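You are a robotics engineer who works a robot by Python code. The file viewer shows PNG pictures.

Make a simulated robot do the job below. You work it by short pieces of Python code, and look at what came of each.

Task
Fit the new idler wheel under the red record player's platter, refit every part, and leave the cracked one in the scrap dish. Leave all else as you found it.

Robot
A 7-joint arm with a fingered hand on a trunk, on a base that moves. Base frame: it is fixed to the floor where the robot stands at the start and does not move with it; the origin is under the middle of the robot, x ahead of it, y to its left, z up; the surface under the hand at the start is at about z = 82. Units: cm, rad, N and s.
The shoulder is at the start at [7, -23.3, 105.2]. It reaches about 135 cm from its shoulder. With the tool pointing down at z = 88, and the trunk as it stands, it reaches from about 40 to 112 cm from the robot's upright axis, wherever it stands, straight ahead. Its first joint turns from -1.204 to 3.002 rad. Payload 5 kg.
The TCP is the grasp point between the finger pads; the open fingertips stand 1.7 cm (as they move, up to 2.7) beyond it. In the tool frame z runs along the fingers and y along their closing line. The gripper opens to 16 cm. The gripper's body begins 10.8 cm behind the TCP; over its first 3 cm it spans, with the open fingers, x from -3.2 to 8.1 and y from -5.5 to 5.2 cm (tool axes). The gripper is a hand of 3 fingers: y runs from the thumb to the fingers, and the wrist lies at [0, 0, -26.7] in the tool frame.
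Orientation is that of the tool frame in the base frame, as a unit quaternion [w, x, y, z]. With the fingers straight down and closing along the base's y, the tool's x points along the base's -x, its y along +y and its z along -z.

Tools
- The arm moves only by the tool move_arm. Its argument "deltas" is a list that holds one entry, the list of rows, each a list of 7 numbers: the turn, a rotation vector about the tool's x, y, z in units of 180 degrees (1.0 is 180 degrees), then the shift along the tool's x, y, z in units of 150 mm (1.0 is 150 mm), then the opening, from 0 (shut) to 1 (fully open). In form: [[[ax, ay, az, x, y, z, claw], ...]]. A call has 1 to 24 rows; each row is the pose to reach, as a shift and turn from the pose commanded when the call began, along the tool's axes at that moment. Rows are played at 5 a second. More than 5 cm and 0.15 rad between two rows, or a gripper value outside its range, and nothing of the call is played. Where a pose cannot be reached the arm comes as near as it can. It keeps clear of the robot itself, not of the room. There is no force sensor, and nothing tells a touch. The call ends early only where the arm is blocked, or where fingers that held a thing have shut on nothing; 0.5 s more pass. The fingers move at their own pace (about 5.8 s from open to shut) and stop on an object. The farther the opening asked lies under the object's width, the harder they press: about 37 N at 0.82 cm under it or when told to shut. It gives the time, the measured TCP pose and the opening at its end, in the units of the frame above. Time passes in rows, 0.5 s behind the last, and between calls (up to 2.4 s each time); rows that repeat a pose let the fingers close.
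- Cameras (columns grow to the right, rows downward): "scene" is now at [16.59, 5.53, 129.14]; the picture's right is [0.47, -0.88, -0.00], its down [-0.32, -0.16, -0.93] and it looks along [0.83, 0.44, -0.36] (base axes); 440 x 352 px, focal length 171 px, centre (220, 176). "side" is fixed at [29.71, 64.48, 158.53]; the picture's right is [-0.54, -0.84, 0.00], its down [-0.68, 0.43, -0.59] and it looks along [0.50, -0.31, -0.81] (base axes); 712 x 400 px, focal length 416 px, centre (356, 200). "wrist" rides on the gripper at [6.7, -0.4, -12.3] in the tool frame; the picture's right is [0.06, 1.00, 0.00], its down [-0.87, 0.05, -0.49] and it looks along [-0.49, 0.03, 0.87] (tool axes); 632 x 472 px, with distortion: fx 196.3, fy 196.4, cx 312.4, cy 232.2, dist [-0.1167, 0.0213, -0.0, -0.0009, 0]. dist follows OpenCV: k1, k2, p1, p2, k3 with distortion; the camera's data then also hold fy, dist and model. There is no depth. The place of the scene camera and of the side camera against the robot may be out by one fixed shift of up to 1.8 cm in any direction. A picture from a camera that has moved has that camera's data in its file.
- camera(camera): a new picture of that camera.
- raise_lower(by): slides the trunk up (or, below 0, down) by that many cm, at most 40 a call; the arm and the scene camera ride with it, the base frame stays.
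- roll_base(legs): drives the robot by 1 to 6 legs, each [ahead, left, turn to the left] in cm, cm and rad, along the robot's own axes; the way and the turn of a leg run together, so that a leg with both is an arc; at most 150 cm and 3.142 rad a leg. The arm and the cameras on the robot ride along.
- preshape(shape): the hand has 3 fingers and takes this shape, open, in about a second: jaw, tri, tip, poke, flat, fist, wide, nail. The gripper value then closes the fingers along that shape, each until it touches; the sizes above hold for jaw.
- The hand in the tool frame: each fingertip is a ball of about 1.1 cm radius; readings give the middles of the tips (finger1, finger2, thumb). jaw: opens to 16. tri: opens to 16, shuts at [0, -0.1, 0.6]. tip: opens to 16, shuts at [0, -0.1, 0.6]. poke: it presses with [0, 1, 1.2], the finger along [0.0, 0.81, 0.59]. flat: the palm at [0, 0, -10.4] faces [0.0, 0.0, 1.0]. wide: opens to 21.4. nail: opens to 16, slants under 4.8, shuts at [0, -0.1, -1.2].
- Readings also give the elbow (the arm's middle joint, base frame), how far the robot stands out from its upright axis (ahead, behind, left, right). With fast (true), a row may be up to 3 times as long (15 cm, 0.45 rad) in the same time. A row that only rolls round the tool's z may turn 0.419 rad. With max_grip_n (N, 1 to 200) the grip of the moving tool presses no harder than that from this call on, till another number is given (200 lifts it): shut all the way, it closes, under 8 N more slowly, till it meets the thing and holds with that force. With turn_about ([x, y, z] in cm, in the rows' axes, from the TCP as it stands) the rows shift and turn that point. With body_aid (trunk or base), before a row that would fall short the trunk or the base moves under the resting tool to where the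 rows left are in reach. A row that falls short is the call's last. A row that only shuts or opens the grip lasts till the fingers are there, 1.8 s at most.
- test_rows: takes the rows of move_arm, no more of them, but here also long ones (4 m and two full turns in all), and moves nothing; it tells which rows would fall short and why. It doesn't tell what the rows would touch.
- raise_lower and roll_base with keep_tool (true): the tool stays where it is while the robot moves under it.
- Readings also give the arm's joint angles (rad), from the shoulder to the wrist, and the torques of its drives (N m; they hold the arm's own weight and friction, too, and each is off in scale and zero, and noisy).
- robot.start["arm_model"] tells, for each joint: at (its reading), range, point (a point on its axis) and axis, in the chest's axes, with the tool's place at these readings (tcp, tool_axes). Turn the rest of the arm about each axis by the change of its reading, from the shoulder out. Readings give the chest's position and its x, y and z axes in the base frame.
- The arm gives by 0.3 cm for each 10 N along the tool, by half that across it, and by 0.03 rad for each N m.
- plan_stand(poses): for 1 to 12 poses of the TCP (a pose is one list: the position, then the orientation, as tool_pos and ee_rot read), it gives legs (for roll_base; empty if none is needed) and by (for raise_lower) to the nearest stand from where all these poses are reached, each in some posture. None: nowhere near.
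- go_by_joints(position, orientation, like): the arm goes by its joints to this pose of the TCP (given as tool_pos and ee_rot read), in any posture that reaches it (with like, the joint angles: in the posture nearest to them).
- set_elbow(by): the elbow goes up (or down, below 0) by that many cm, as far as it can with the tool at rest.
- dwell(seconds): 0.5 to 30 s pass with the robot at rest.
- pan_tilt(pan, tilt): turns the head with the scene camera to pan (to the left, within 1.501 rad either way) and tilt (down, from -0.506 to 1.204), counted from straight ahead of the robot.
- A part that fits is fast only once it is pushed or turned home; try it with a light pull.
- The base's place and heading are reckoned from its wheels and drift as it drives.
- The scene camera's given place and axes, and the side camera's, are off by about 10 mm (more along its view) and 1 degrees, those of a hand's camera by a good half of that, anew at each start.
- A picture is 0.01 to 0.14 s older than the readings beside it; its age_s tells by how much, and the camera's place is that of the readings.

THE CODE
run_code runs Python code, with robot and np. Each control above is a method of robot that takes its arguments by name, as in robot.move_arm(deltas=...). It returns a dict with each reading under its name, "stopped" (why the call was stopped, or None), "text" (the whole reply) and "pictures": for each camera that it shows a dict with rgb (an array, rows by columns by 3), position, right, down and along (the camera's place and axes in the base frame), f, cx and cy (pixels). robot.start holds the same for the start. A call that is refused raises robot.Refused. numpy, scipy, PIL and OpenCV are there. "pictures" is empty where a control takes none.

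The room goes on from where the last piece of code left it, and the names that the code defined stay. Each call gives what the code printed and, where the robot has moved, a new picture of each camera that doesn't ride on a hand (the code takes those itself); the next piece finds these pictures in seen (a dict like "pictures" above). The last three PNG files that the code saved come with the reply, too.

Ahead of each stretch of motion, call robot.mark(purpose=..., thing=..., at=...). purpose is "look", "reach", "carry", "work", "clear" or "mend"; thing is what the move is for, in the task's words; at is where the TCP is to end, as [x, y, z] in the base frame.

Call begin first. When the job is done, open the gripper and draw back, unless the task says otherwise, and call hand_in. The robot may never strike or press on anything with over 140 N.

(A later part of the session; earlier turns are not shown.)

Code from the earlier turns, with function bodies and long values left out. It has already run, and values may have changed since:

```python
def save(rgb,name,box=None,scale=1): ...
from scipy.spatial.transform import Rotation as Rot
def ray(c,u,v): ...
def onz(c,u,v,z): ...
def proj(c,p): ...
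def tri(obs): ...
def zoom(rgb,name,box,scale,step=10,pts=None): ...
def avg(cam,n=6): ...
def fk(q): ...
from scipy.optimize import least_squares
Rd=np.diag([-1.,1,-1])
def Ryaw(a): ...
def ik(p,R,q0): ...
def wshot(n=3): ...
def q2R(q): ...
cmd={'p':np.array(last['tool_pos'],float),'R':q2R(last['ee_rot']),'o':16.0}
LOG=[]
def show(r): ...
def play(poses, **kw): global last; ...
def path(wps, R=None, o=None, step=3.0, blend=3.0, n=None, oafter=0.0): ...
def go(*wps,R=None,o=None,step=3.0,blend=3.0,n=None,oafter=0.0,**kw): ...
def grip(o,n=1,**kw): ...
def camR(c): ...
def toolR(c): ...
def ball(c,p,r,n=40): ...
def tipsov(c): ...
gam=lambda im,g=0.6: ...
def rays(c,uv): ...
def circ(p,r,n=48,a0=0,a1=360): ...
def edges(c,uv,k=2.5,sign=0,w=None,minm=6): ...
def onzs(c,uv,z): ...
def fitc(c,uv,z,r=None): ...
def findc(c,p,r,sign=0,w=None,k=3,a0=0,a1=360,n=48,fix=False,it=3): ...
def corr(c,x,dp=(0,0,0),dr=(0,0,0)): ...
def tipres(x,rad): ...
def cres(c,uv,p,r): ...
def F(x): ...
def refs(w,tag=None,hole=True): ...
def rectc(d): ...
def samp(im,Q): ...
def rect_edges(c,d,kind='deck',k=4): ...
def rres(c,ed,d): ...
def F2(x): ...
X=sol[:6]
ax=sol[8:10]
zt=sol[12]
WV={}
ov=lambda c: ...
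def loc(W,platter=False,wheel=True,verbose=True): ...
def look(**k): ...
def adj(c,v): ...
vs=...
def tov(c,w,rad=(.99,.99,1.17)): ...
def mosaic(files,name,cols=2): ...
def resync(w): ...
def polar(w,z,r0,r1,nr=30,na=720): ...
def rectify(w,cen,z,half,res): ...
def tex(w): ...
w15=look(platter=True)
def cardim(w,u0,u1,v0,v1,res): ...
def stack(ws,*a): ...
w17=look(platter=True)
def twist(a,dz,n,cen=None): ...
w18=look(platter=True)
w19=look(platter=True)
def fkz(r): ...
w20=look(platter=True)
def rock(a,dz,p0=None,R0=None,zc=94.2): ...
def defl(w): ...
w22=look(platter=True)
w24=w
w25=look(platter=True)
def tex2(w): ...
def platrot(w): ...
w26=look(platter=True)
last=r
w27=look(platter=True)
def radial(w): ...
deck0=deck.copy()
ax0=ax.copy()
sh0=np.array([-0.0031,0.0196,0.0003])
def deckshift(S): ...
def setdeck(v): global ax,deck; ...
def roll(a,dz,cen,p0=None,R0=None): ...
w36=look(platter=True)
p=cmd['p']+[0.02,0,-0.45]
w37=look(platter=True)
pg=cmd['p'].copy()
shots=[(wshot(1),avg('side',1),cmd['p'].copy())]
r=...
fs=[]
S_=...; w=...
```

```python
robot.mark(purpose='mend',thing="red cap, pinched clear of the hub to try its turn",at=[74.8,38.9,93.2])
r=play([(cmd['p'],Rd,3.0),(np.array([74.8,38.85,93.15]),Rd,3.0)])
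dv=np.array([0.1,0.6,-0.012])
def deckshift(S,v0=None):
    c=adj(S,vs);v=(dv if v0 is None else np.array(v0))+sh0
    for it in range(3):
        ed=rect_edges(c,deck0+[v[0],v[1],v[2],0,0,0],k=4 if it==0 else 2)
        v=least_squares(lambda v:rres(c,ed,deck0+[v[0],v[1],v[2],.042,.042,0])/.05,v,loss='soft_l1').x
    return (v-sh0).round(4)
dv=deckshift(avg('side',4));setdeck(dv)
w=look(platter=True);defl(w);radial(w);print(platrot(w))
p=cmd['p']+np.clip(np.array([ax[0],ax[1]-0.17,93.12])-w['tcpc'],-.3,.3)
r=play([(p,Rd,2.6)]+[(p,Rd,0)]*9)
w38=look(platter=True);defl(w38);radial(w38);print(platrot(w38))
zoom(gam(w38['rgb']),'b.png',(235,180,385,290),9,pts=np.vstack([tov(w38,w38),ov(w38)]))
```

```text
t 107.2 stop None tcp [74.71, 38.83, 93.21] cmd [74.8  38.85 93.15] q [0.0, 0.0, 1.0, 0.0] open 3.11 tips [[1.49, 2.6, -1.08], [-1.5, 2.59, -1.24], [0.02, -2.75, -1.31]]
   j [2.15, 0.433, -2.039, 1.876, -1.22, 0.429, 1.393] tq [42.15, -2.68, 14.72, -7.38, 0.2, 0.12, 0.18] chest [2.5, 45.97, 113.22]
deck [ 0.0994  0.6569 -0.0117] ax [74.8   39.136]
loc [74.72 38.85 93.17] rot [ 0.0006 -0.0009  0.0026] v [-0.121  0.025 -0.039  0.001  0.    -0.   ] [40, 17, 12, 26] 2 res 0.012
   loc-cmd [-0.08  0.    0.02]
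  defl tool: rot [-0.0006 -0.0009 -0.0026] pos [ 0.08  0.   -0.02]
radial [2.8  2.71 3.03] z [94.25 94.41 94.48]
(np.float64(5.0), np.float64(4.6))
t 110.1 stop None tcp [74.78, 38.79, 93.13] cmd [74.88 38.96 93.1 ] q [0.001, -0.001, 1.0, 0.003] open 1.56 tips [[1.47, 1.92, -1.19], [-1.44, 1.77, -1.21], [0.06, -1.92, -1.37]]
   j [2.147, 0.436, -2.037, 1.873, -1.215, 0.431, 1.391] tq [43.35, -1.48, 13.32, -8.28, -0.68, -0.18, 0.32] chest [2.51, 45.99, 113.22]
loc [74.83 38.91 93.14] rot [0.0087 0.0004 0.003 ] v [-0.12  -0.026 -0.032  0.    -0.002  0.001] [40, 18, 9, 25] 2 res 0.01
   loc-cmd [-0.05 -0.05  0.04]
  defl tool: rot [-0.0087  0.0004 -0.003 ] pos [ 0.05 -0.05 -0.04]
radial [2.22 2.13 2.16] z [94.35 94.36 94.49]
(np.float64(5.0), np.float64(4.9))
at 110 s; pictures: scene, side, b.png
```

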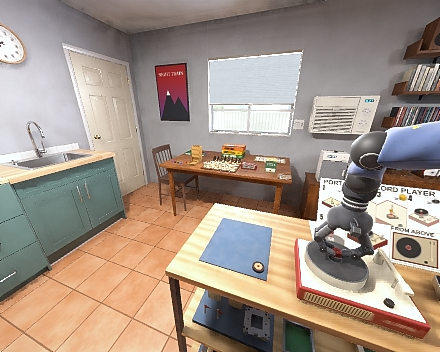

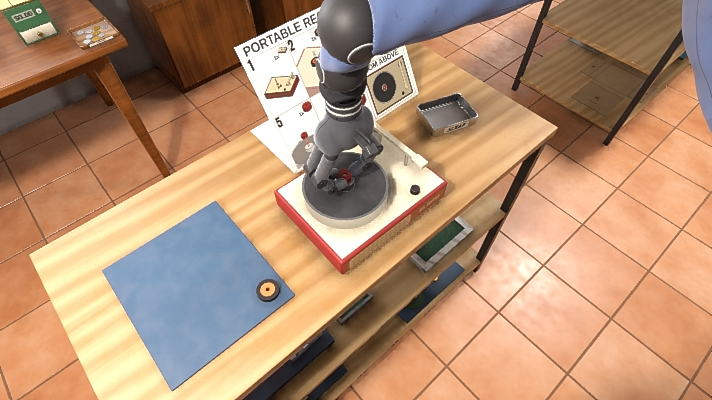

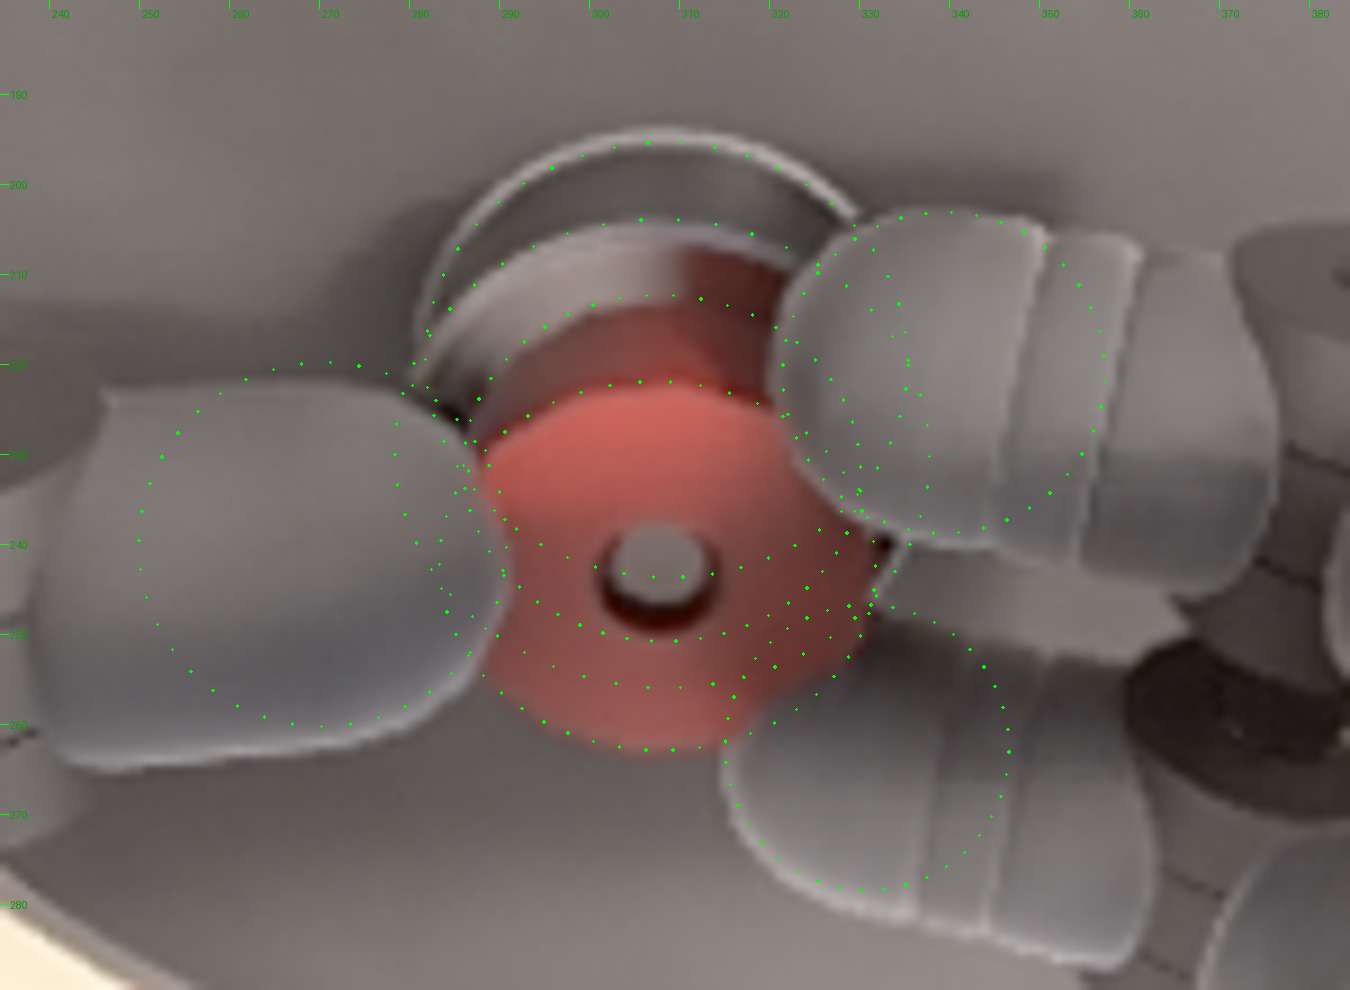

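```python
robot.mark(purpose='work',thing="red cap, tried clockwise",at=[74.8,38.95,93.2])
P_=twist(-0.36,0,3)
r=play([(cmd['p']+[0,0,.35],cmd['R'],0)]+[(p+[0,0,.35],R,o) for p,R,o in P_])
w39=look(platter=True);defl(w39);radial(w39);print(platrot(w39),deckshift(avg('side',2)))
zoom(gam(w39['rgb']),'b.png',(235,180,385,290),9,pts=np.vstack([tov(w39,w39),ov(w39)]))
```

```text
t 111.3 stop None tcp [74.62, 38.79, 93.23] cmd [74.81 38.94 93.45] q [-0.001, 0.173, 0.985, 0.003] open 1.4 tips [[1.53, 1.8, -1.06], [-1.48, 1.81, -1.04], [0.06, -1.92, -1.37]]
   j [2.128, 0.447, -2.005, 1.874, -1.246, 0.419, 1.737] tq [47.85, -0.83, 17.7, -11.8, -0.41, -0.87, 0.5] chest [2.57, 45.97, 113.19]
loc [74.71 38.92 93.2 ] rot [ 0.0082 -0.0001 -0.3384] v [-0.086 -0.097  0.074 -0.001 -0.001  0.009] [38, 29, 12, 16] 2 res 0.008
   loc-cmd [-0.1  -0.02 -0.25]
  defl tool: rot [-0.008   0.0014 -0.0216] pos [ 0.09 -0.06  0.25]
radial [2.19 2.15 2.16] z [94.28 94.26 94.56]
(np.float64(5.0), np.float64(4.9)) [ 0.1005  0.6582 -0.0117]
at 111 s; pictures: scene, side, b.png
```

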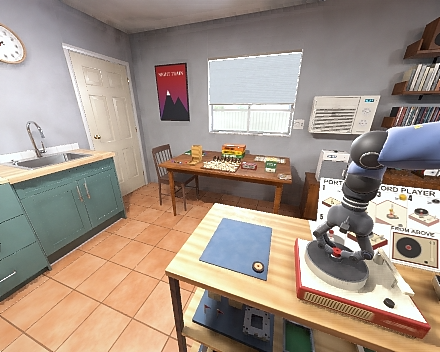

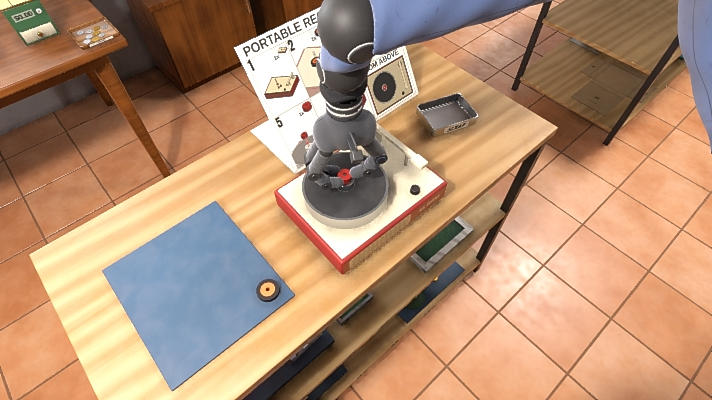

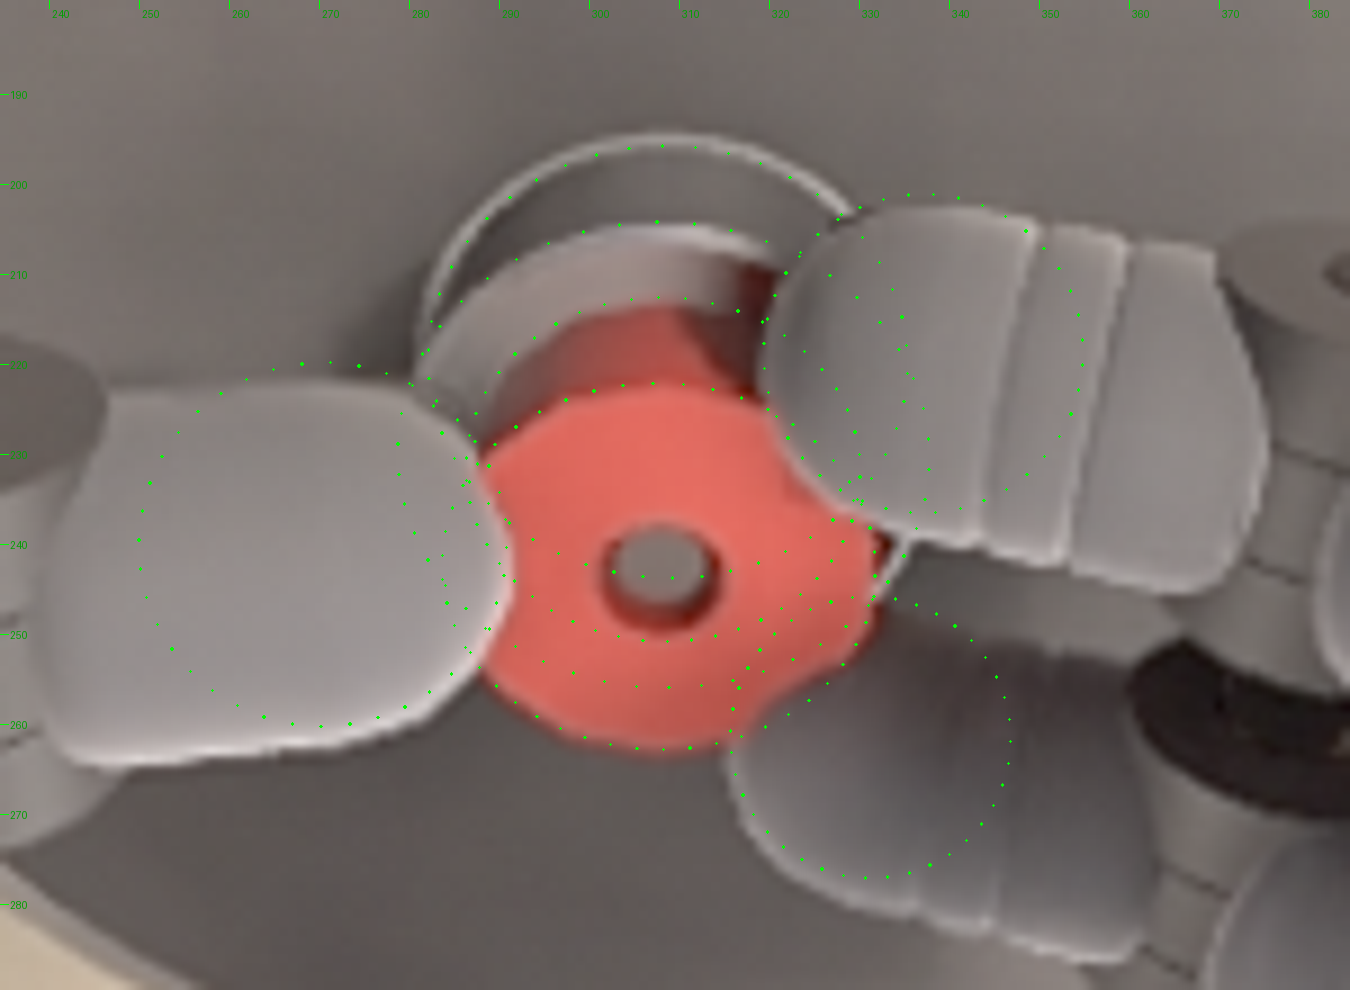

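```python
w40=look(platter=True);defl(w40)
for c,l in LOG: print(l['time'],l['joint angles'][6],l['joint torques'][6],end=' | ')
print()
def capfit(w,a):
    # hole and spindle-top centres in the cap-top plane; their offset along the view gives the recess
    h=findc(w,[*a,zt],.43,1,w=[1,-.5,-.5],k=2.5,n=36);o=findc(w,[*a,zt],.43,1,k=2,n=36)
    d=np.r_[a,zt]-w['position'];u=d[:2]/np.linalg.norm(d[:2]);t=np.linalg.norm(d[:2])/-d[2]
    ang=np.degrees(np.arctan2(u[1],u[0]))
    s=findc(w,[*(a-.07*u),zt],.32,-1,w=[0,.5,.5],k=2,n=36,a0=ang-110,a1=ang+110,fix=True)
    return dict(hole_up=round((h[0][:2]-a)@u/t,3),hole_up2=round((o[0][:2]-a)@u/t,3),spin_up=round((s[0][:2]-a)@u/t,3),r=round(o[1],3))
for nm,w,a in (('v3',WV['3'],ax0),('w15',w15,ax0),('w17',w17,ax0),('w18',w18,ax0),('w19',w19,ax0),('w20',w20,ax0),('w22',w22,ax0),('w24',w24,ax0),('w25',w25,ax0),('w26',w26,ax0),('w27',w27,ax0),('w38',w38,ax),('w40',w40,ax)):
    print(nm,capfit(w,a))
fs=[]
for k,(w,a) in enumerate([(w15,ax0),(w18,ax0),(w20,ax0),(w25,ax0),(w26,ax0),(w40,ax)]):
    u,v=proj(w,[*a,zt])[0].round().astype(int);zoom(gam(w['rgb']),f't{k}.bmp',(u-11,v-11,u+11,v+11),20,0);fs.append(f't{k}.bmp')
mosaic(fs,'a.png',3)
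```

```text
loc [74.71 38.92 93.2 ] rot [ 0.0082 -0.0003 -0.3385] v [-0.088 -0.098  0.075 -0.001 -0.001  0.009] [38, 29, 12, 18] 2 res 0.008
   loc-cmd [-0.1  -0.02 -0.25]
  defl tool: rot [-0.0081  0.0012 -0.0215] pos [ 0.09 -0.06  0.25]
8.3 1.361 0.27 | 10.0 1.393 0.21 | 12.0 1.396 0.04 | 13.6 1.379 0.16 | 15.7 1.391 0.28 | 16.7 1.391 0.07 | 19.1 1.382 0.22 | 21.3 1.391 0.18 | 23.2 1.391 0.23 | 25.3 1.393 0.09 | 26.2 1.395 0.2 | 27.9 1.381 0.25 | 32.9 1.389 0.22 | 34.6 1.389 0.16 | 37.4 1.381 0.32 | 39.5 1.391 0.19 | 42.1 1.393 0.13 | 43.1 0.972 0.18 | 45.3 -0.307 0.19 | 45.8 -0.304 0.18 | 46.5 -0.307 0.13 | 48.5 -0.305 0.23 | 51.1 -0.309 0.08 | 51.8 -0.36 0.11 | 54.5 -1.881 0.09 | 55.0 -1.878 0.05 | 56.7 -1.88 0.22 | 62.8 1.36 0.42 | 64.9 1.377 0.16 | 68.5 1.377 0.27 | 69.8 1.386 0.13 | 72.3 1.384 0.29 | 75.0 1.388 0.19 | 77.6 1.384 0.2 | 78.4 1.388 0.37 | 78.9 1.388 0.3 | 79.6 1.388 0.16 | 80.5 1.386 0.28 | 81.8 1.388 0.37 | 83.7 1.393 0.06 | 87.5 1.389 0.04 | 88.3 1.388 0.18 | 89.1 1.382 0.31 | 93.3 1.367 0.3 | 97.1 1.388 0.1 | 99.9 1.389 0.31 | 102.9 1.389 0.22 | 103.6 1.388 0.24 | 104.9 1.393 0.27 | 107.2 1.393 0.18 | 110.1 1.391 0.32 | 111.3 1.737 0.5 | 
v3 {'hole_up': np.float64(0.034), 'hole_up2': np.float64(0.003), 'spin_up': np.float64(-0.213), 'r': np.float64(0.424)}
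w15 {'hole_up': np.float64(0.049), 'hole_up2': np.float64(0.006), 'spin_up': np.float64(-0.193), 'r': np.float64(0.431)}
w17 {'hole_up': np.float64(0.04), 'hole_up2': np.float64(0.018), 'spin_up': np.float64(-0.187), 'r': np.float64(0.428)}
w18 {'hole_up': np.float64(0.037), 'hole_up2': np.float64(0.012), 'spin_up': np.float64(-0.202), 'r': np.float64(0.425)}
w19 {'hole_up': np.float64(0.003), 'hole_up2': np.float64(-0.024), 'spin_up': np.float64(-0.227), 'r': np.float64(0.432)}
w20 {'hole_up': np.float64(-0.165), 'hole_up2': np.float64(0.025), 'spin_up': np.float64(-0.183), 'r': np.float64(0.43)}
w22 {'hole_up': np.float64(0.036), 'hole_up2': np.float64(0.031), 'spin_up': np.float64(-0.185), 'r': np.float64(0.427)}
w24 {'hole_up': np.float64(0.12), 'hole_up2': np.float64(0.102), 'spin_up': np.float64(-0.218), 'r': np.float64(0.42)}
w25 {'hole_up': np.float64(0.118), 'hole_up2': np.float64(0.093), 'spin_up': np.float64(-0.21), 'r': np.float64(0.423)}
w26 {'hole_up': np.float64(0.045), 'hole_up2': np.float64(-0.004), 'spin_up': np.float64(-0.215), 'r': np.float64(0.423)}
w27 {'hole_up': np.float64(0.029), 'hole_up2': np.float64(0.033), 'spin_up': np.float64(-0.194), 'r': np.float64(0.419)}
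w38 {'hole_up': np.float64(0.031), 'hole_up2': np.float64(0.022), 'spin_up': np.float64(-0.202), 'r': np.float64(0.424)}
w40 {'hole_up': np.float64(0.019), 'hole_up2': np.float64(0.017), 'spin_up': np.float64(-0.216), 'r': np.float64(0.418)}
at 111 s; pictures: a.png
```

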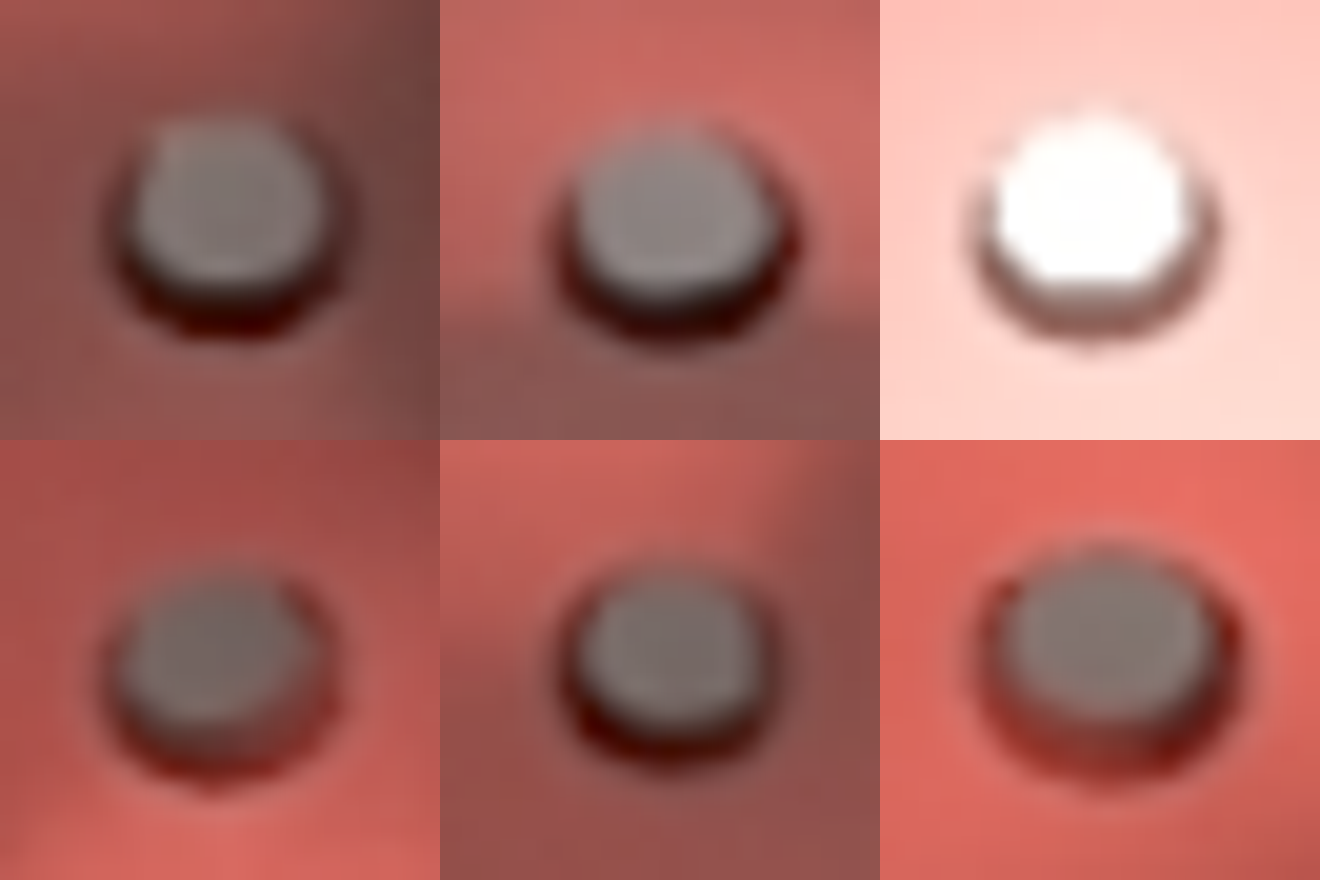

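```python
def spin(a,cen=None,rate=0.4,**kw):
    # roll about the tool's z (tool pointing down); a>0 is anticlockwise from above
    global last
    n=int(np.ceil(abs(a)/rate))+1
    wts=np.r_[.5,np.ones(max(n-2,0)),.5];fr=np.cumsum(wts)/wts.sum()
    off=np.zeros(3) if cen is None else cmd['R'].T@(np.r_[cen[:2],cmd['p'][2]]-cmd['p'])
    if cen is not None: kw['turn_about']=[float(x) for x in off]
    r=robot.move_arm(deltas=[[[0,0,float(-a*f/np.pi),0,0,0,float(cmd['o']/16)] for f in fr]],**kw)
    R1=cmd['R']@Rot.from_rotvec([0,0,-a]).as_matrix();cmd['p']=cmd['p']+cmd['R']@off-R1@off;cmd['R']=R1
    last=r;LOG.append((cmd['p'].copy(),{k:v for k,v in r.items() if k!='pictures'}));show(r)
    if r['stopped']: print(r['text'])
    return r
robot.mark(purpose='work',thing="red nut, unscrewed from the spindle",at=[74.8,39.1,93.4])
r=spin(4.5,ax)
w41=look(platter=True);defl(w41);radial(w41);print(platrot(w41),deckshift(avg('side',2)),capfit(w41,ax))
zoom(gam(w41['rgb']),'b.png',(235,180,385,290),9,pts=np.vstack([ov(w41)]))
```

```text
t 114.2 stop None tcp [74.65, 39.22, 93.27] cmd [74.61 39.16 93.45] q [0.006, 0.876, 0.482, 0.003] open 1.44 tips [[1.53, 1.8, -1.06], [-1.52, 1.76, -1.02], [0.07, -2.05, -1.39]]
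   j [2.398, 0.262, -2.419, 1.918, -0.787, 0.553, -2.613] tq [42.85, -0.12, 9.42, -12.46, -1.49, 0.73, 0.19] chest [2.6, 45.99, 113.2]
loc [74.59 39.22 93.27] rot [ 0.0069 -0.0137 -2.1523] v [-0.168  0.123 -0.021 -0.002  0.    -0.017] [21, 38, 29, 15] 1 res 0.022
   loc-cmd [-0.02  0.06 -0.19]
  defl tool: rot [-0.0125 -0.0004  0.0091] pos [ 0.04 -0.05  0.19]
radial [2.16 2.18 2.29] z [94.35 94.31 94.63]
(np.float64(5.0), np.float64(3.6)) [ 0.1011  0.658  -0.0118] {'hole_up': np.float64(0.117), 'hole_up2': np.float64(0.117), 'spin_up': np.float64(-0.245), 'r': np.float64(0.422)}
at 114 s; pictures: scene, side, b.png
```

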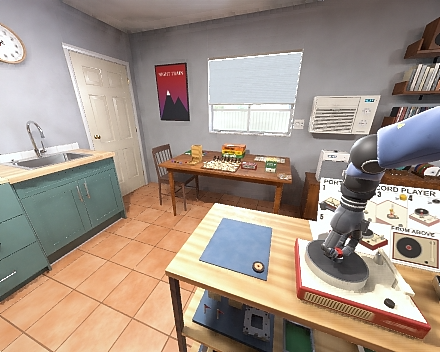

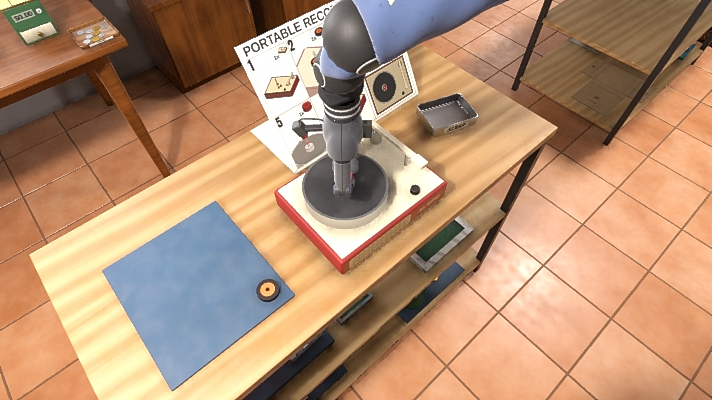

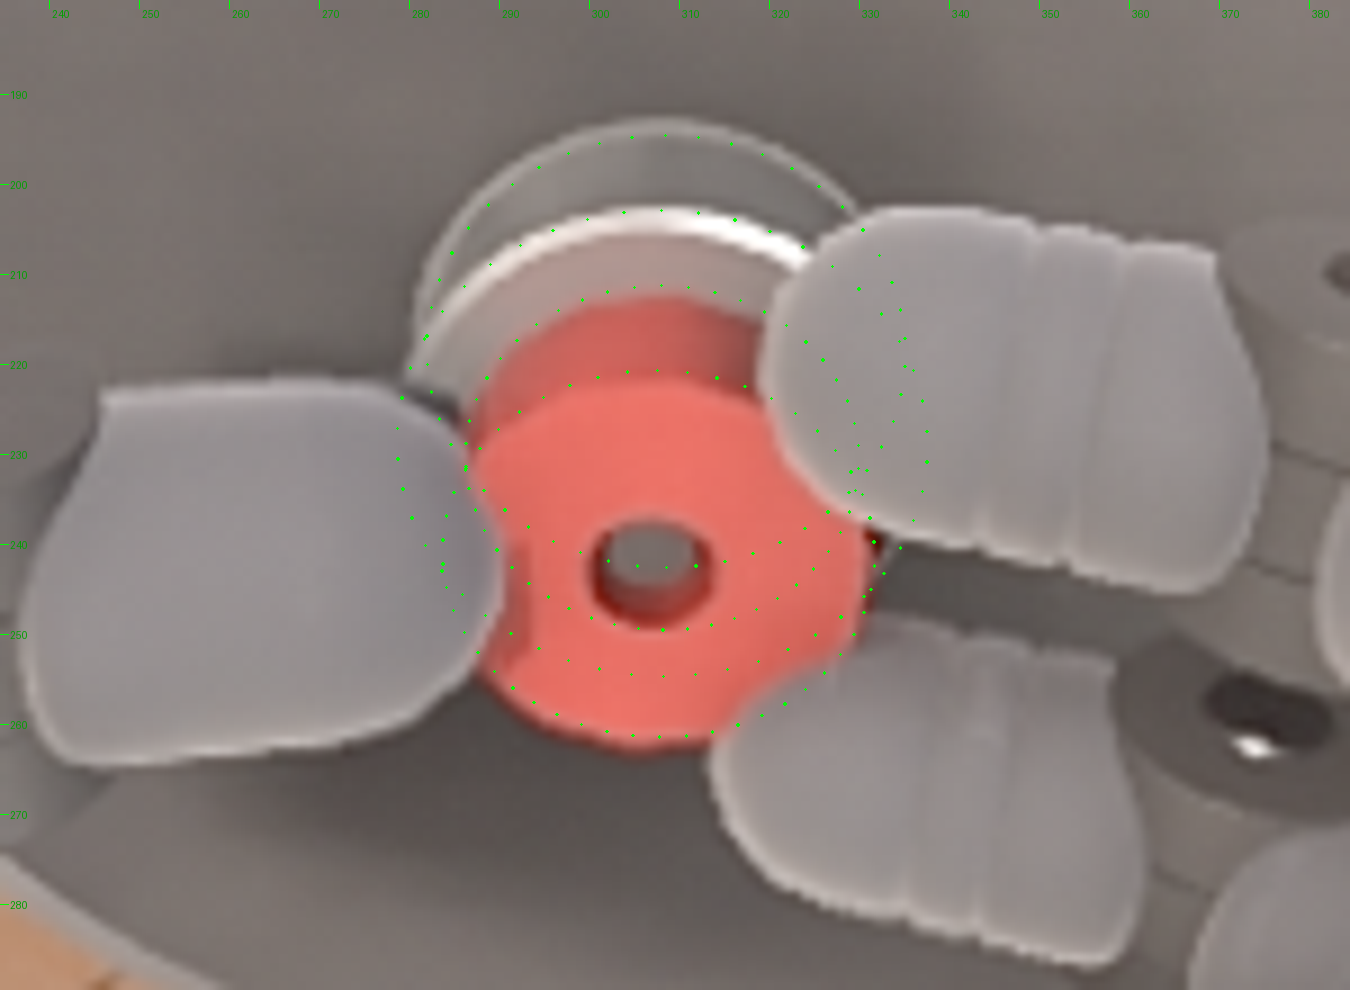

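```python
turned=4.5
def stroke(zg,a=5.3):
    global turned
    r=play([(np.r_[cmd['p'][:2],zg],cmd['R'],3.4)])
    r=spin(-a,ax)
    r=grip(0,4,max_grip_n=20)
    r=play([(cmd['p']+[0,0,.3],cmd['R'],0)])
    r=spin(a,ax);turned+=a
stroke(93.25)
w42=look(platter=True);defl(w42);radial(w42);print(turned/2/np.pi,platrot(w42),deckshift(avg('side',2)))
zoom(gam(w42['rgb']),'b.png',(235,180,385,290),9,pts=np.vstack([ov(w42)]));print(capfit(w42,ax))
```

```text
t 114.9 stop None tcp [74.63, 39.16, 93.34] cmd [74.61 39.16 93.25] q [0.002, 0.877, 0.48, 0.002] open 1.96 tips [[1.46, 2.09, -1.07], [-1.48, 1.94, -1.09], [0.02, -2.31, -1.27]]
   j [2.381, 0.281, -2.391, 1.913, -0.822, 0.552, -2.623] tq [38.48, -0.98, 9.89, -10.88, 0.13, 0.05, 0.18] chest [2.57, 45.98, 113.17]
t 118.7 stop None tcp [74.52, 39.04, 93.21] cmd [74.67 38.99 93.25] q [0.002, 0.549, 0.836, -0.002] open 3.43 tips [[1.52, 2.77, -1.15], [-1.58, 2.88, -1.07], [-0.03, -2.93, -1.32]]
   j [2.108, 0.447, -1.974, 1.868, -1.286, 0.41, 2.541] tq [42.15, -2.42, 15.36, -7.38, 0.19, -0.05, 0.19] chest [2.58, 45.97, 113.12]
t 120.6 stop None tcp [74.72, 38.99, 93.19] cmd [74.67 38.99 93.25] q [0.001, 0.547, 0.837, 0.0] open 1.67 tips [[1.48, 1.85, -1.22], [-1.51, 1.68, -1.16], [-0.05, -2.04, -1.35]]
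   j [2.107, 0.449, -1.972, 1.871, -1.283, 0.405, 2.541] tq [42.29, -2.46, 14.95, -4.85, -0.29, 1.14, 0.25] chest [2.58, 45.86, 113.12]
t 121.1 stop None tcp [74.61, 39.02, 93.28] cmd [74.67 38.99 93.55] q [0.001, 0.547, 0.837, 0.0] open 1.61 tips [[1.48, 1.85, -1.22], [-1.52, 1.82, -1.19], [-0.05, -2.04, -1.35]]
   j [2.133, 0.44, -2.007, 1.874, -1.25, 0.421, 2.548] tq [45.85, -1.94, 16.82, -7.16, -0.37, 0.89, 0.14] chest [2.6, 45.89, 113.1]
t 124.6 stop None tcp [74.66, 39.19, 93.39] cmd [74.61 39.16 93.55] q [0.003, 0.877, 0.481, 0.001] open 1.53 tips [[1.5, 1.76, -1.18], [-1.45, 1.7, -1.26], [-0.05, -2.04, -1.35]]
   j [2.45, 0.206, -2.51, 1.922, -0.667, 0.59, -2.571] tq [41.37, 1.07, 7.87, -13.05, -0.33, 0.76, 0.27] chest [2.6, 45.98, 113.14]
loc [74.61 39.16 93.4 ] rot [ 0.002  -0.0078 -2.1428] v [-0.076 -0.013  0.077  0.001  0.001 -0.004] [21, 38, 29, 15] 2 res 0.015
   loc-cmd [ 0.   -0.01 -0.15]
  defl tool: rot [-0.0064 -0.0016 -0.0004] pos [-0.    0.01  0.15]
radial [2.13 2.16 2.22] z [94.59 94.67 94.74]
1.5597184423005745 (np.float64(5.0), np.float64(3.9)) [ 0.0984  0.6587 -0.0117]
{'hole_up': np.float64(0.229), 'hole_up2': np.float64(0.23), 'spin_up': np.float64(-0.25), 'r': np.float64(0.424)}
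at 125 s; pictures: scene, side, b.png
```

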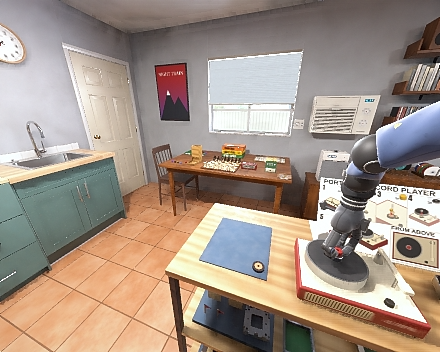

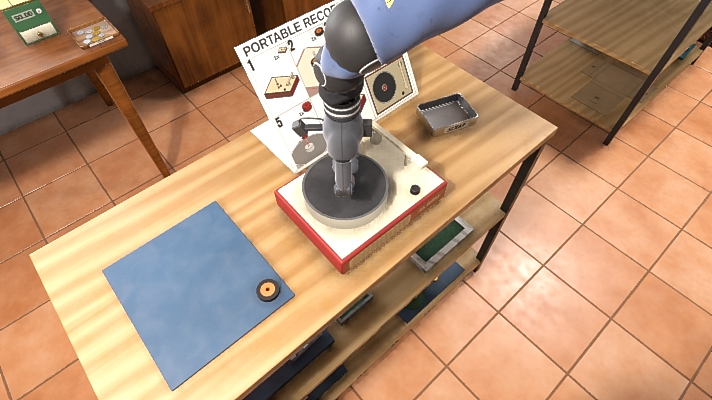

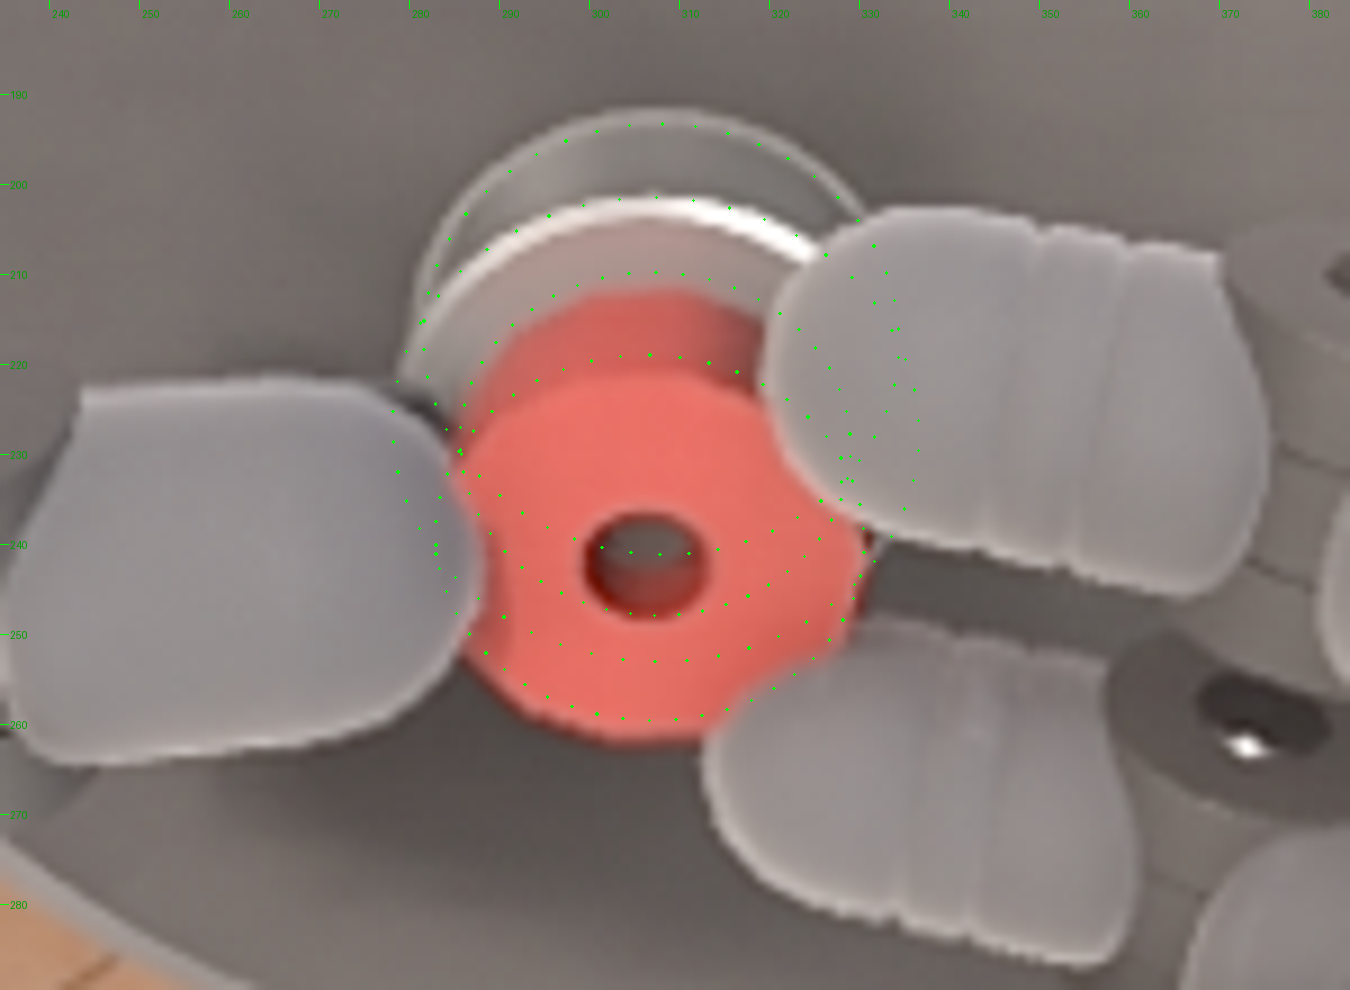

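```python
def stroke(a=5.3):
    global turned
    zg=93.0+0.15*turned/2/np.pi
    r=play([(cmd['p'],cmd['R'],3.3),(np.r_[cmd['p'][:2],zg],cmd['R'],3.3)])
    r=spin(-a,ax)
    r=play([(cmd['p'],cmd['R'],0)]*4+[(cmd['p']+[0,0,.4],cmd['R'],0)])
    r=spin(a,ax);turned+=a
    w=look(platter=True);defl(w);radial(w);print('turns',turned/2/np.pi,platrot(w),deckshift(avg('side',2)))
    return w
w43=stroke()
zoom(gam(w43['rgb']),'b.png',(235,180,385,290),9,pts=np.vstack([ov(w43)]))
```

```text
t 126.6 stop None tcp [74.54, 39.14, 93.35] cmd [74.61 39.16 93.23] q [0.001, 0.878, 0.479, 0.001] open 3.09 tips [[1.53, 2.77, -1.2], [-1.5, 2.7, -1.08], [0.02, -2.88, -1.29]]
   j [2.431, 0.225, -2.482, 1.918, -0.703, 0.581, -2.58] tq [38.35, 0.35, 7.66, -12.0, 0.02, -0.12, 0.19] chest [2.59, 45.98, 113.26]
t 130.2 stop None tcp [74.53, 38.83, 93.3] cmd [74.67 38.99 93.23] q [0.001, 0.551, 0.834, -0.003] open 3.1 tips [[1.53, 2.77, -1.2], [-1.5, 2.7, -1.08], [0.02, -2.88, -1.29]]
   j [2.129, 0.44, -2.004, 1.871, -1.258, 0.421, 2.553] tq [41.92, -2.35, 15.41, -8.0, 0.19, -0.1, 0.17] chest [2.55, 45.91, 113.07]
t 132.5 stop None tcp [74.6, 38.98, 93.35] cmd [74.67 38.99 93.63] q [0.0, 0.55, 0.835, -0.002] open 1.47 tips [[1.52, 1.91, -1.1], [-1.57, 1.7, -1.05], [0.04, -2.01, -1.26]]
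   j [2.129, 0.44, -2.0, 1.871, -1.262, 0.422, 2.55] tq [47.97, -2.66, 20.28, -8.52, 0.93, 0.43, 0.21] chest [2.65, 45.91, 113.01]
t 136.0 stop None tcp [74.53, 39.08, 93.41] cmd [74.61 39.16 93.63] q [-0.001, 0.876, 0.482, 0.0] open 1.39 tips [[1.52, 1.91, -1.1], [-1.44, 1.64, -1.15], [0.04, -2.01, -1.26]]
   j [2.449, 0.209, -2.51, 1.922, -0.661, 0.593, -2.571] tq [43.42, 0.12, 9.25, -17.11, 0.34, -0.86, 0.15] chest [2.74, 45.95, 113.13]
loc [74.46 39.15 93.45] rot [ 0.0015 -0.0007 -2.1438] v [ 0.017  0.092 -0.125 -0.001 -0.002 -0.006] [21, 38, 29, 15] 1 res 0.017
   loc-cmd [-0.15 -0.01 -0.19]
  defl tool: rot [-0.0011  0.0008  0.0007] pos [-0.09 -0.12  0.19]
radial [2.1  2.1  2.31] z [94.55 94.6  94.71]
turns 2.40323964068762 (np.float64(5.5), np.float64(4.0)) [ 0.0994  0.6583 -0.0119]
at 136 s; pictures: scene, side, b.png
```

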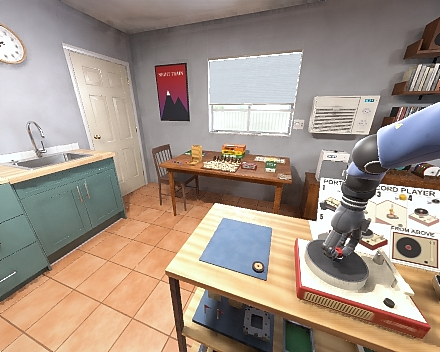

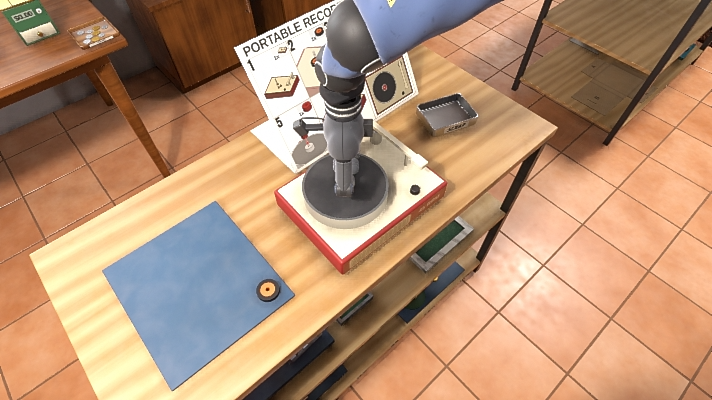

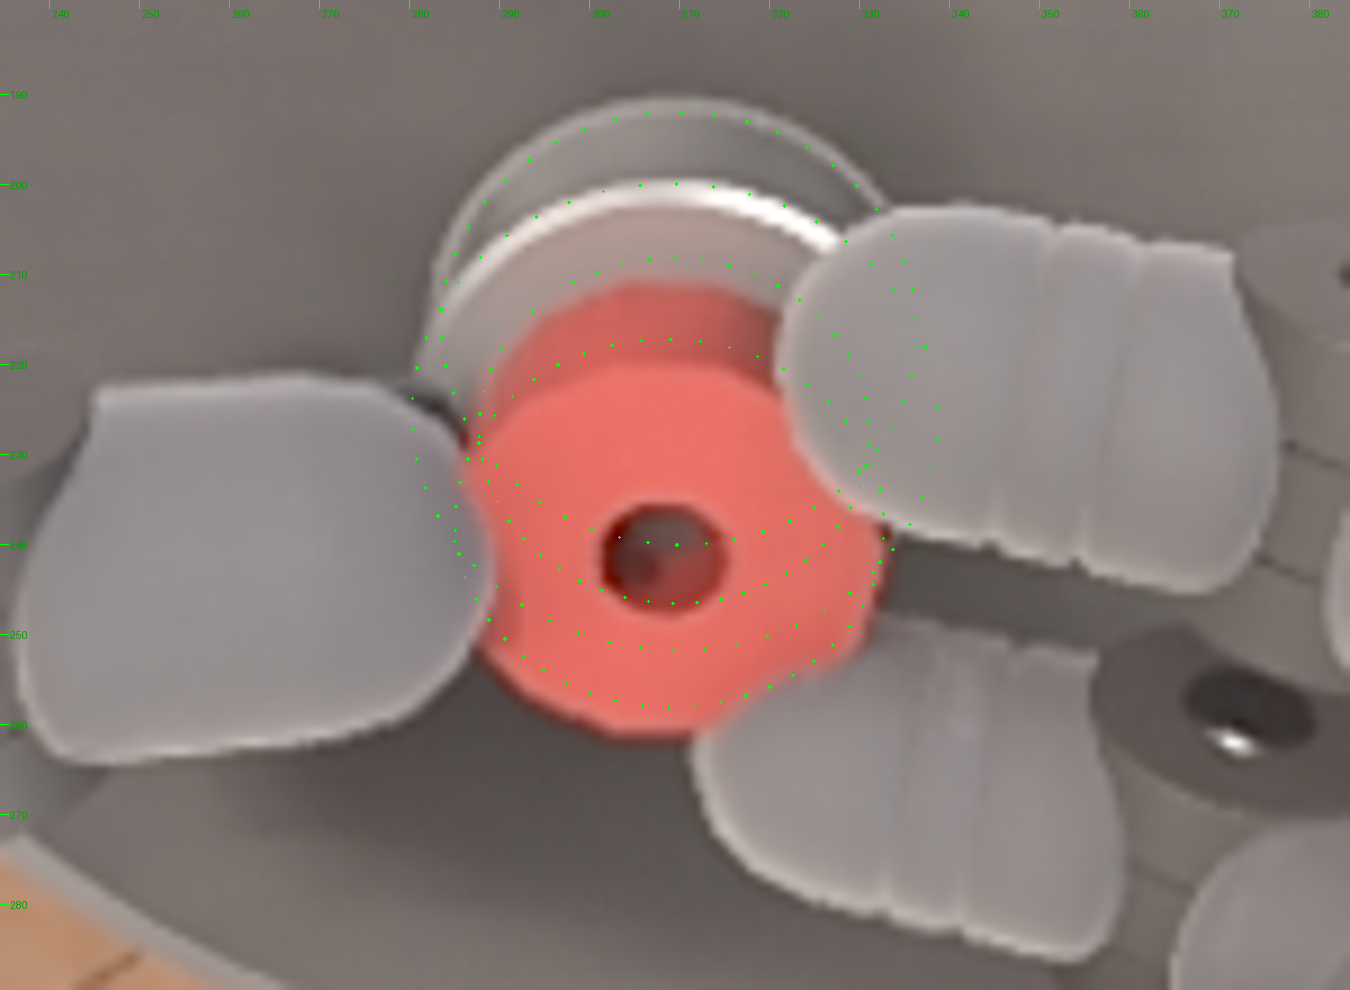

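```python
w44=stroke()
zoom(gam(w44['rgb']),'b.png',(235,180,385,290),9,pts=np.vstack([ov(w44)]))
```

```text
t 137.7 stop None tcp [74.46, 38.95, 93.25] cmd [74.61 39.16 93.36] q [-0.001, 0.878, 0.479, -0.001] open 3.31 tips [[1.57, 2.72, -1.1], [-1.59, 2.67, -1.24], [0.0, -2.76, -1.36]]
   j [2.431, 0.227, -2.484, 1.918, -0.7, 0.586, -2.581] tq [39.69, -0.74, 9.08, -11.92, 0.08, 0.19, 0.28] chest [2.72, 45.99, 113.17]
t 141.3 stop None tcp [74.53, 38.87, 93.37] cmd [74.67 38.99 93.36] q [0.001, 0.549, 0.836, -0.002] open 3.31 tips [[1.57, 2.72, -1.1], [-1.59, 2.67, -1.24], [0.0, -2.76, -1.36]]
   j [2.129, 0.44, -2.002, 1.873, -1.26, 0.421, 2.55] tq [41.12, -2.82, 15.5, -7.66, 0.3, 0.13, 0.24] chest [2.72, 45.98, 113.09]
t 143.4 stop None tcp [74.57, 38.92, 93.4] cmd [74.67 38.99 93.76] q [0.001, 0.546, 0.838, -0.002] open 1.47 tips [[1.5, 1.89, -1.12], [-1.47, 1.71, -1.1], [0.0, -2.03, -1.41]]
   j [2.129, 0.442, -1.998, 1.873, -1.262, 0.422, 2.545] tq [47.92, -0.93, 17.86, -8.83, -0.82, 0.29, 0.24] chest [2.7, 46.02, 113.16]
t 146.9 stop None tcp [74.55, 39.11, 93.77] cmd [74.61 39.16 93.76] q [-0.001, 0.876, 0.482, 0.002] open 1.43 tips [[1.49, 1.76, -1.2], [-1.48, 1.62, -1.24], [0.0, -2.03, -1.41]]
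   j [2.454, 0.211, -2.508, 1.922, -0.663, 0.595, -2.574] tq [38.52, 0.8, 7.22, -10.54, -0.32, 0.33, 0.24] chest [2.61, 45.93, 113.08]
loc [74.57 39.14 93.81] rot [ 0.0037  0.001  -2.1411] v [-0.157 -0.038  0.035  0.001  0.001 -0.006] [21, 39, 30, 15] 2 res 0.011
   loc-cmd [-0.04 -0.02  0.05]
  defl tool: rot [-0.0007  0.0031 -0.0021] pos [-0.04 -0.02 -0.05]
radial [2.08 2.14 2.23] z [95.01 95.04 95.22]
turns 3.2467608390746654 (np.float64(6.0), np.float64(3.7)) [ 0.0985  0.6574 -0.0114]
at 147 s; pictures: scene, side, b.png
```

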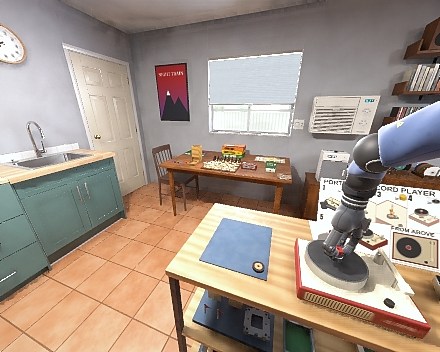

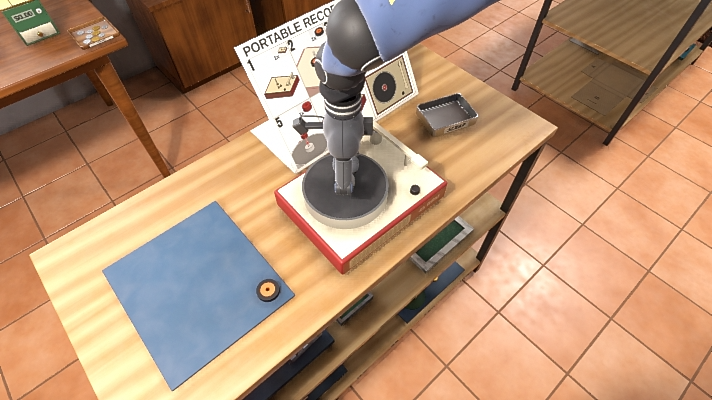

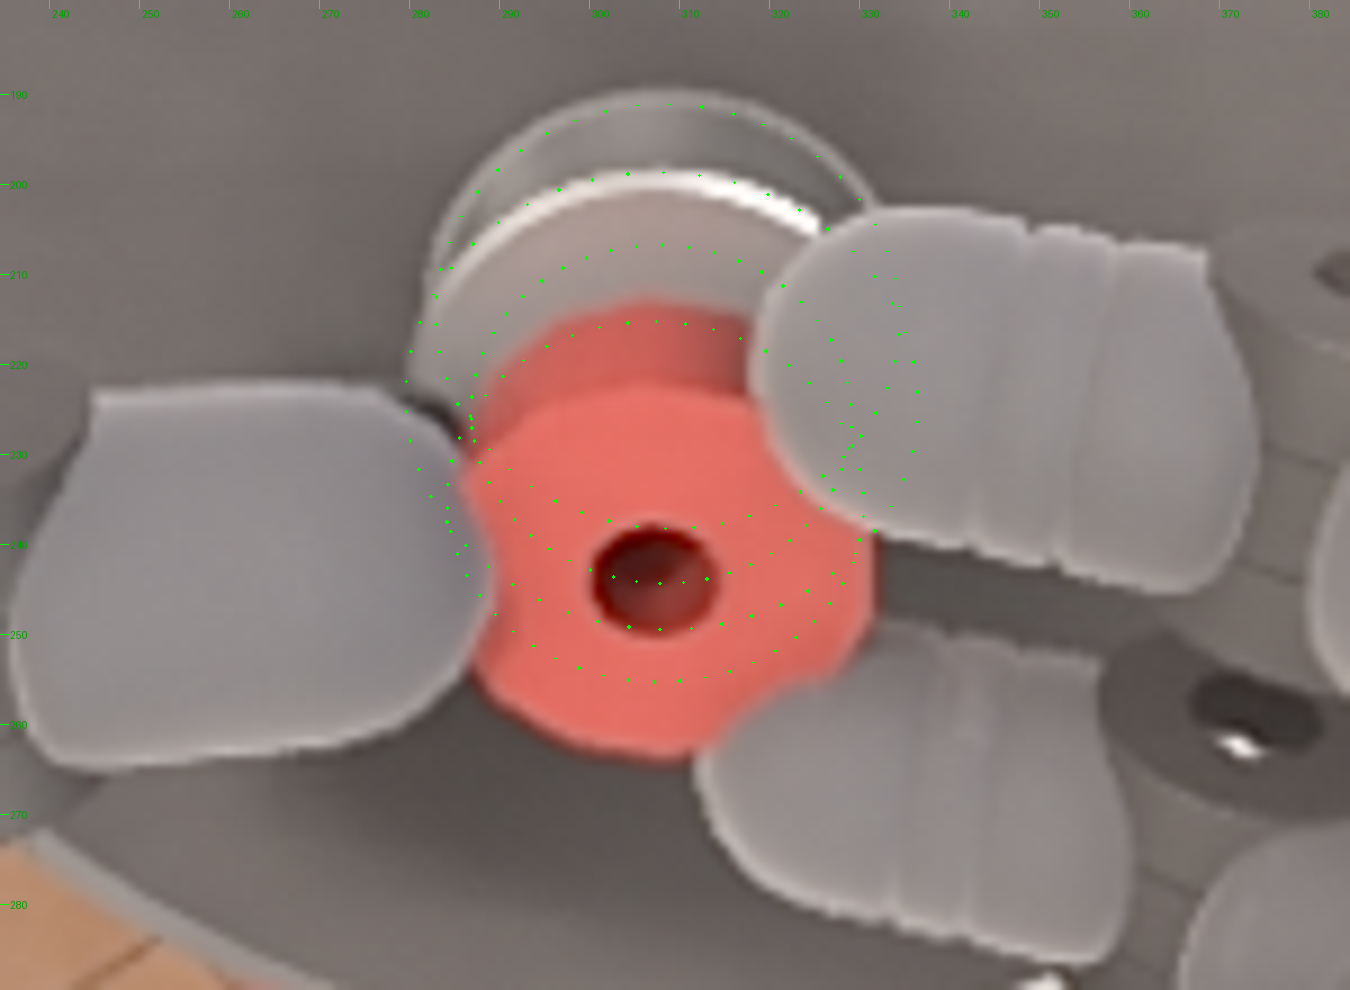

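```python
robot.mark(purpose='carry',thing="red nut to the mat",at=[84,65,82.2])
p0=cmd['p'].copy()
r=go(p0+[0,0,1.5],n=2)
if r['tool_pos'][2]>cmd['p'][2]-0.3 and not r['stopped']:
    r=go(p0+[0,0,5],[83,61,96],[84,65,86.5],R=Ryaw(1.97),blend=4,n=24)
w45=corr(wshot(),X);print(w45['tcpc'])
zoom(w45['rgb'],'a.png',(0,0,632,472),2,50)
```

```text
t 147.6 stop None tcp [74.47, 39.18, 95.39] cmd [74.61 39.16 95.26] q [-0.001, 0.878, 0.479, 0.001] open 1.41 tips [[1.49, 1.76, -1.2], [-1.48, 1.62, -1.24], [0.06, -1.95, -1.34]]
   j [2.442, 0.246, -2.45, 1.909, -0.744, 0.606, -2.601] tq [38.34, -0.44, 8.89, -12.8, 0.08, 0.07, 0.19] chest [2.56, 45.95, 113.04]
t 152.7 stop None tcp [83.93, 65.01, 86.39] cmd [84.  65.  86.5] q [0.001, 0.834, -0.551, 0.0] open 1.41 tips [[1.49, 1.76, -1.2], [-1.48, 1.62, -1.24], [-0.01, -2.02, -1.39]]
   j [1.955, -0.042, -1.995, 1.328, -1.234, 0.471, -0.604] tq [49.24, 4.75, 13.16, -8.08, 0.15, -0.07, 0.38] chest [2.62, 46.27, 113.2]
[84.05803423 65.06083493 86.5166053 ]
at 153 s; pictures: scene, side, a.png
```

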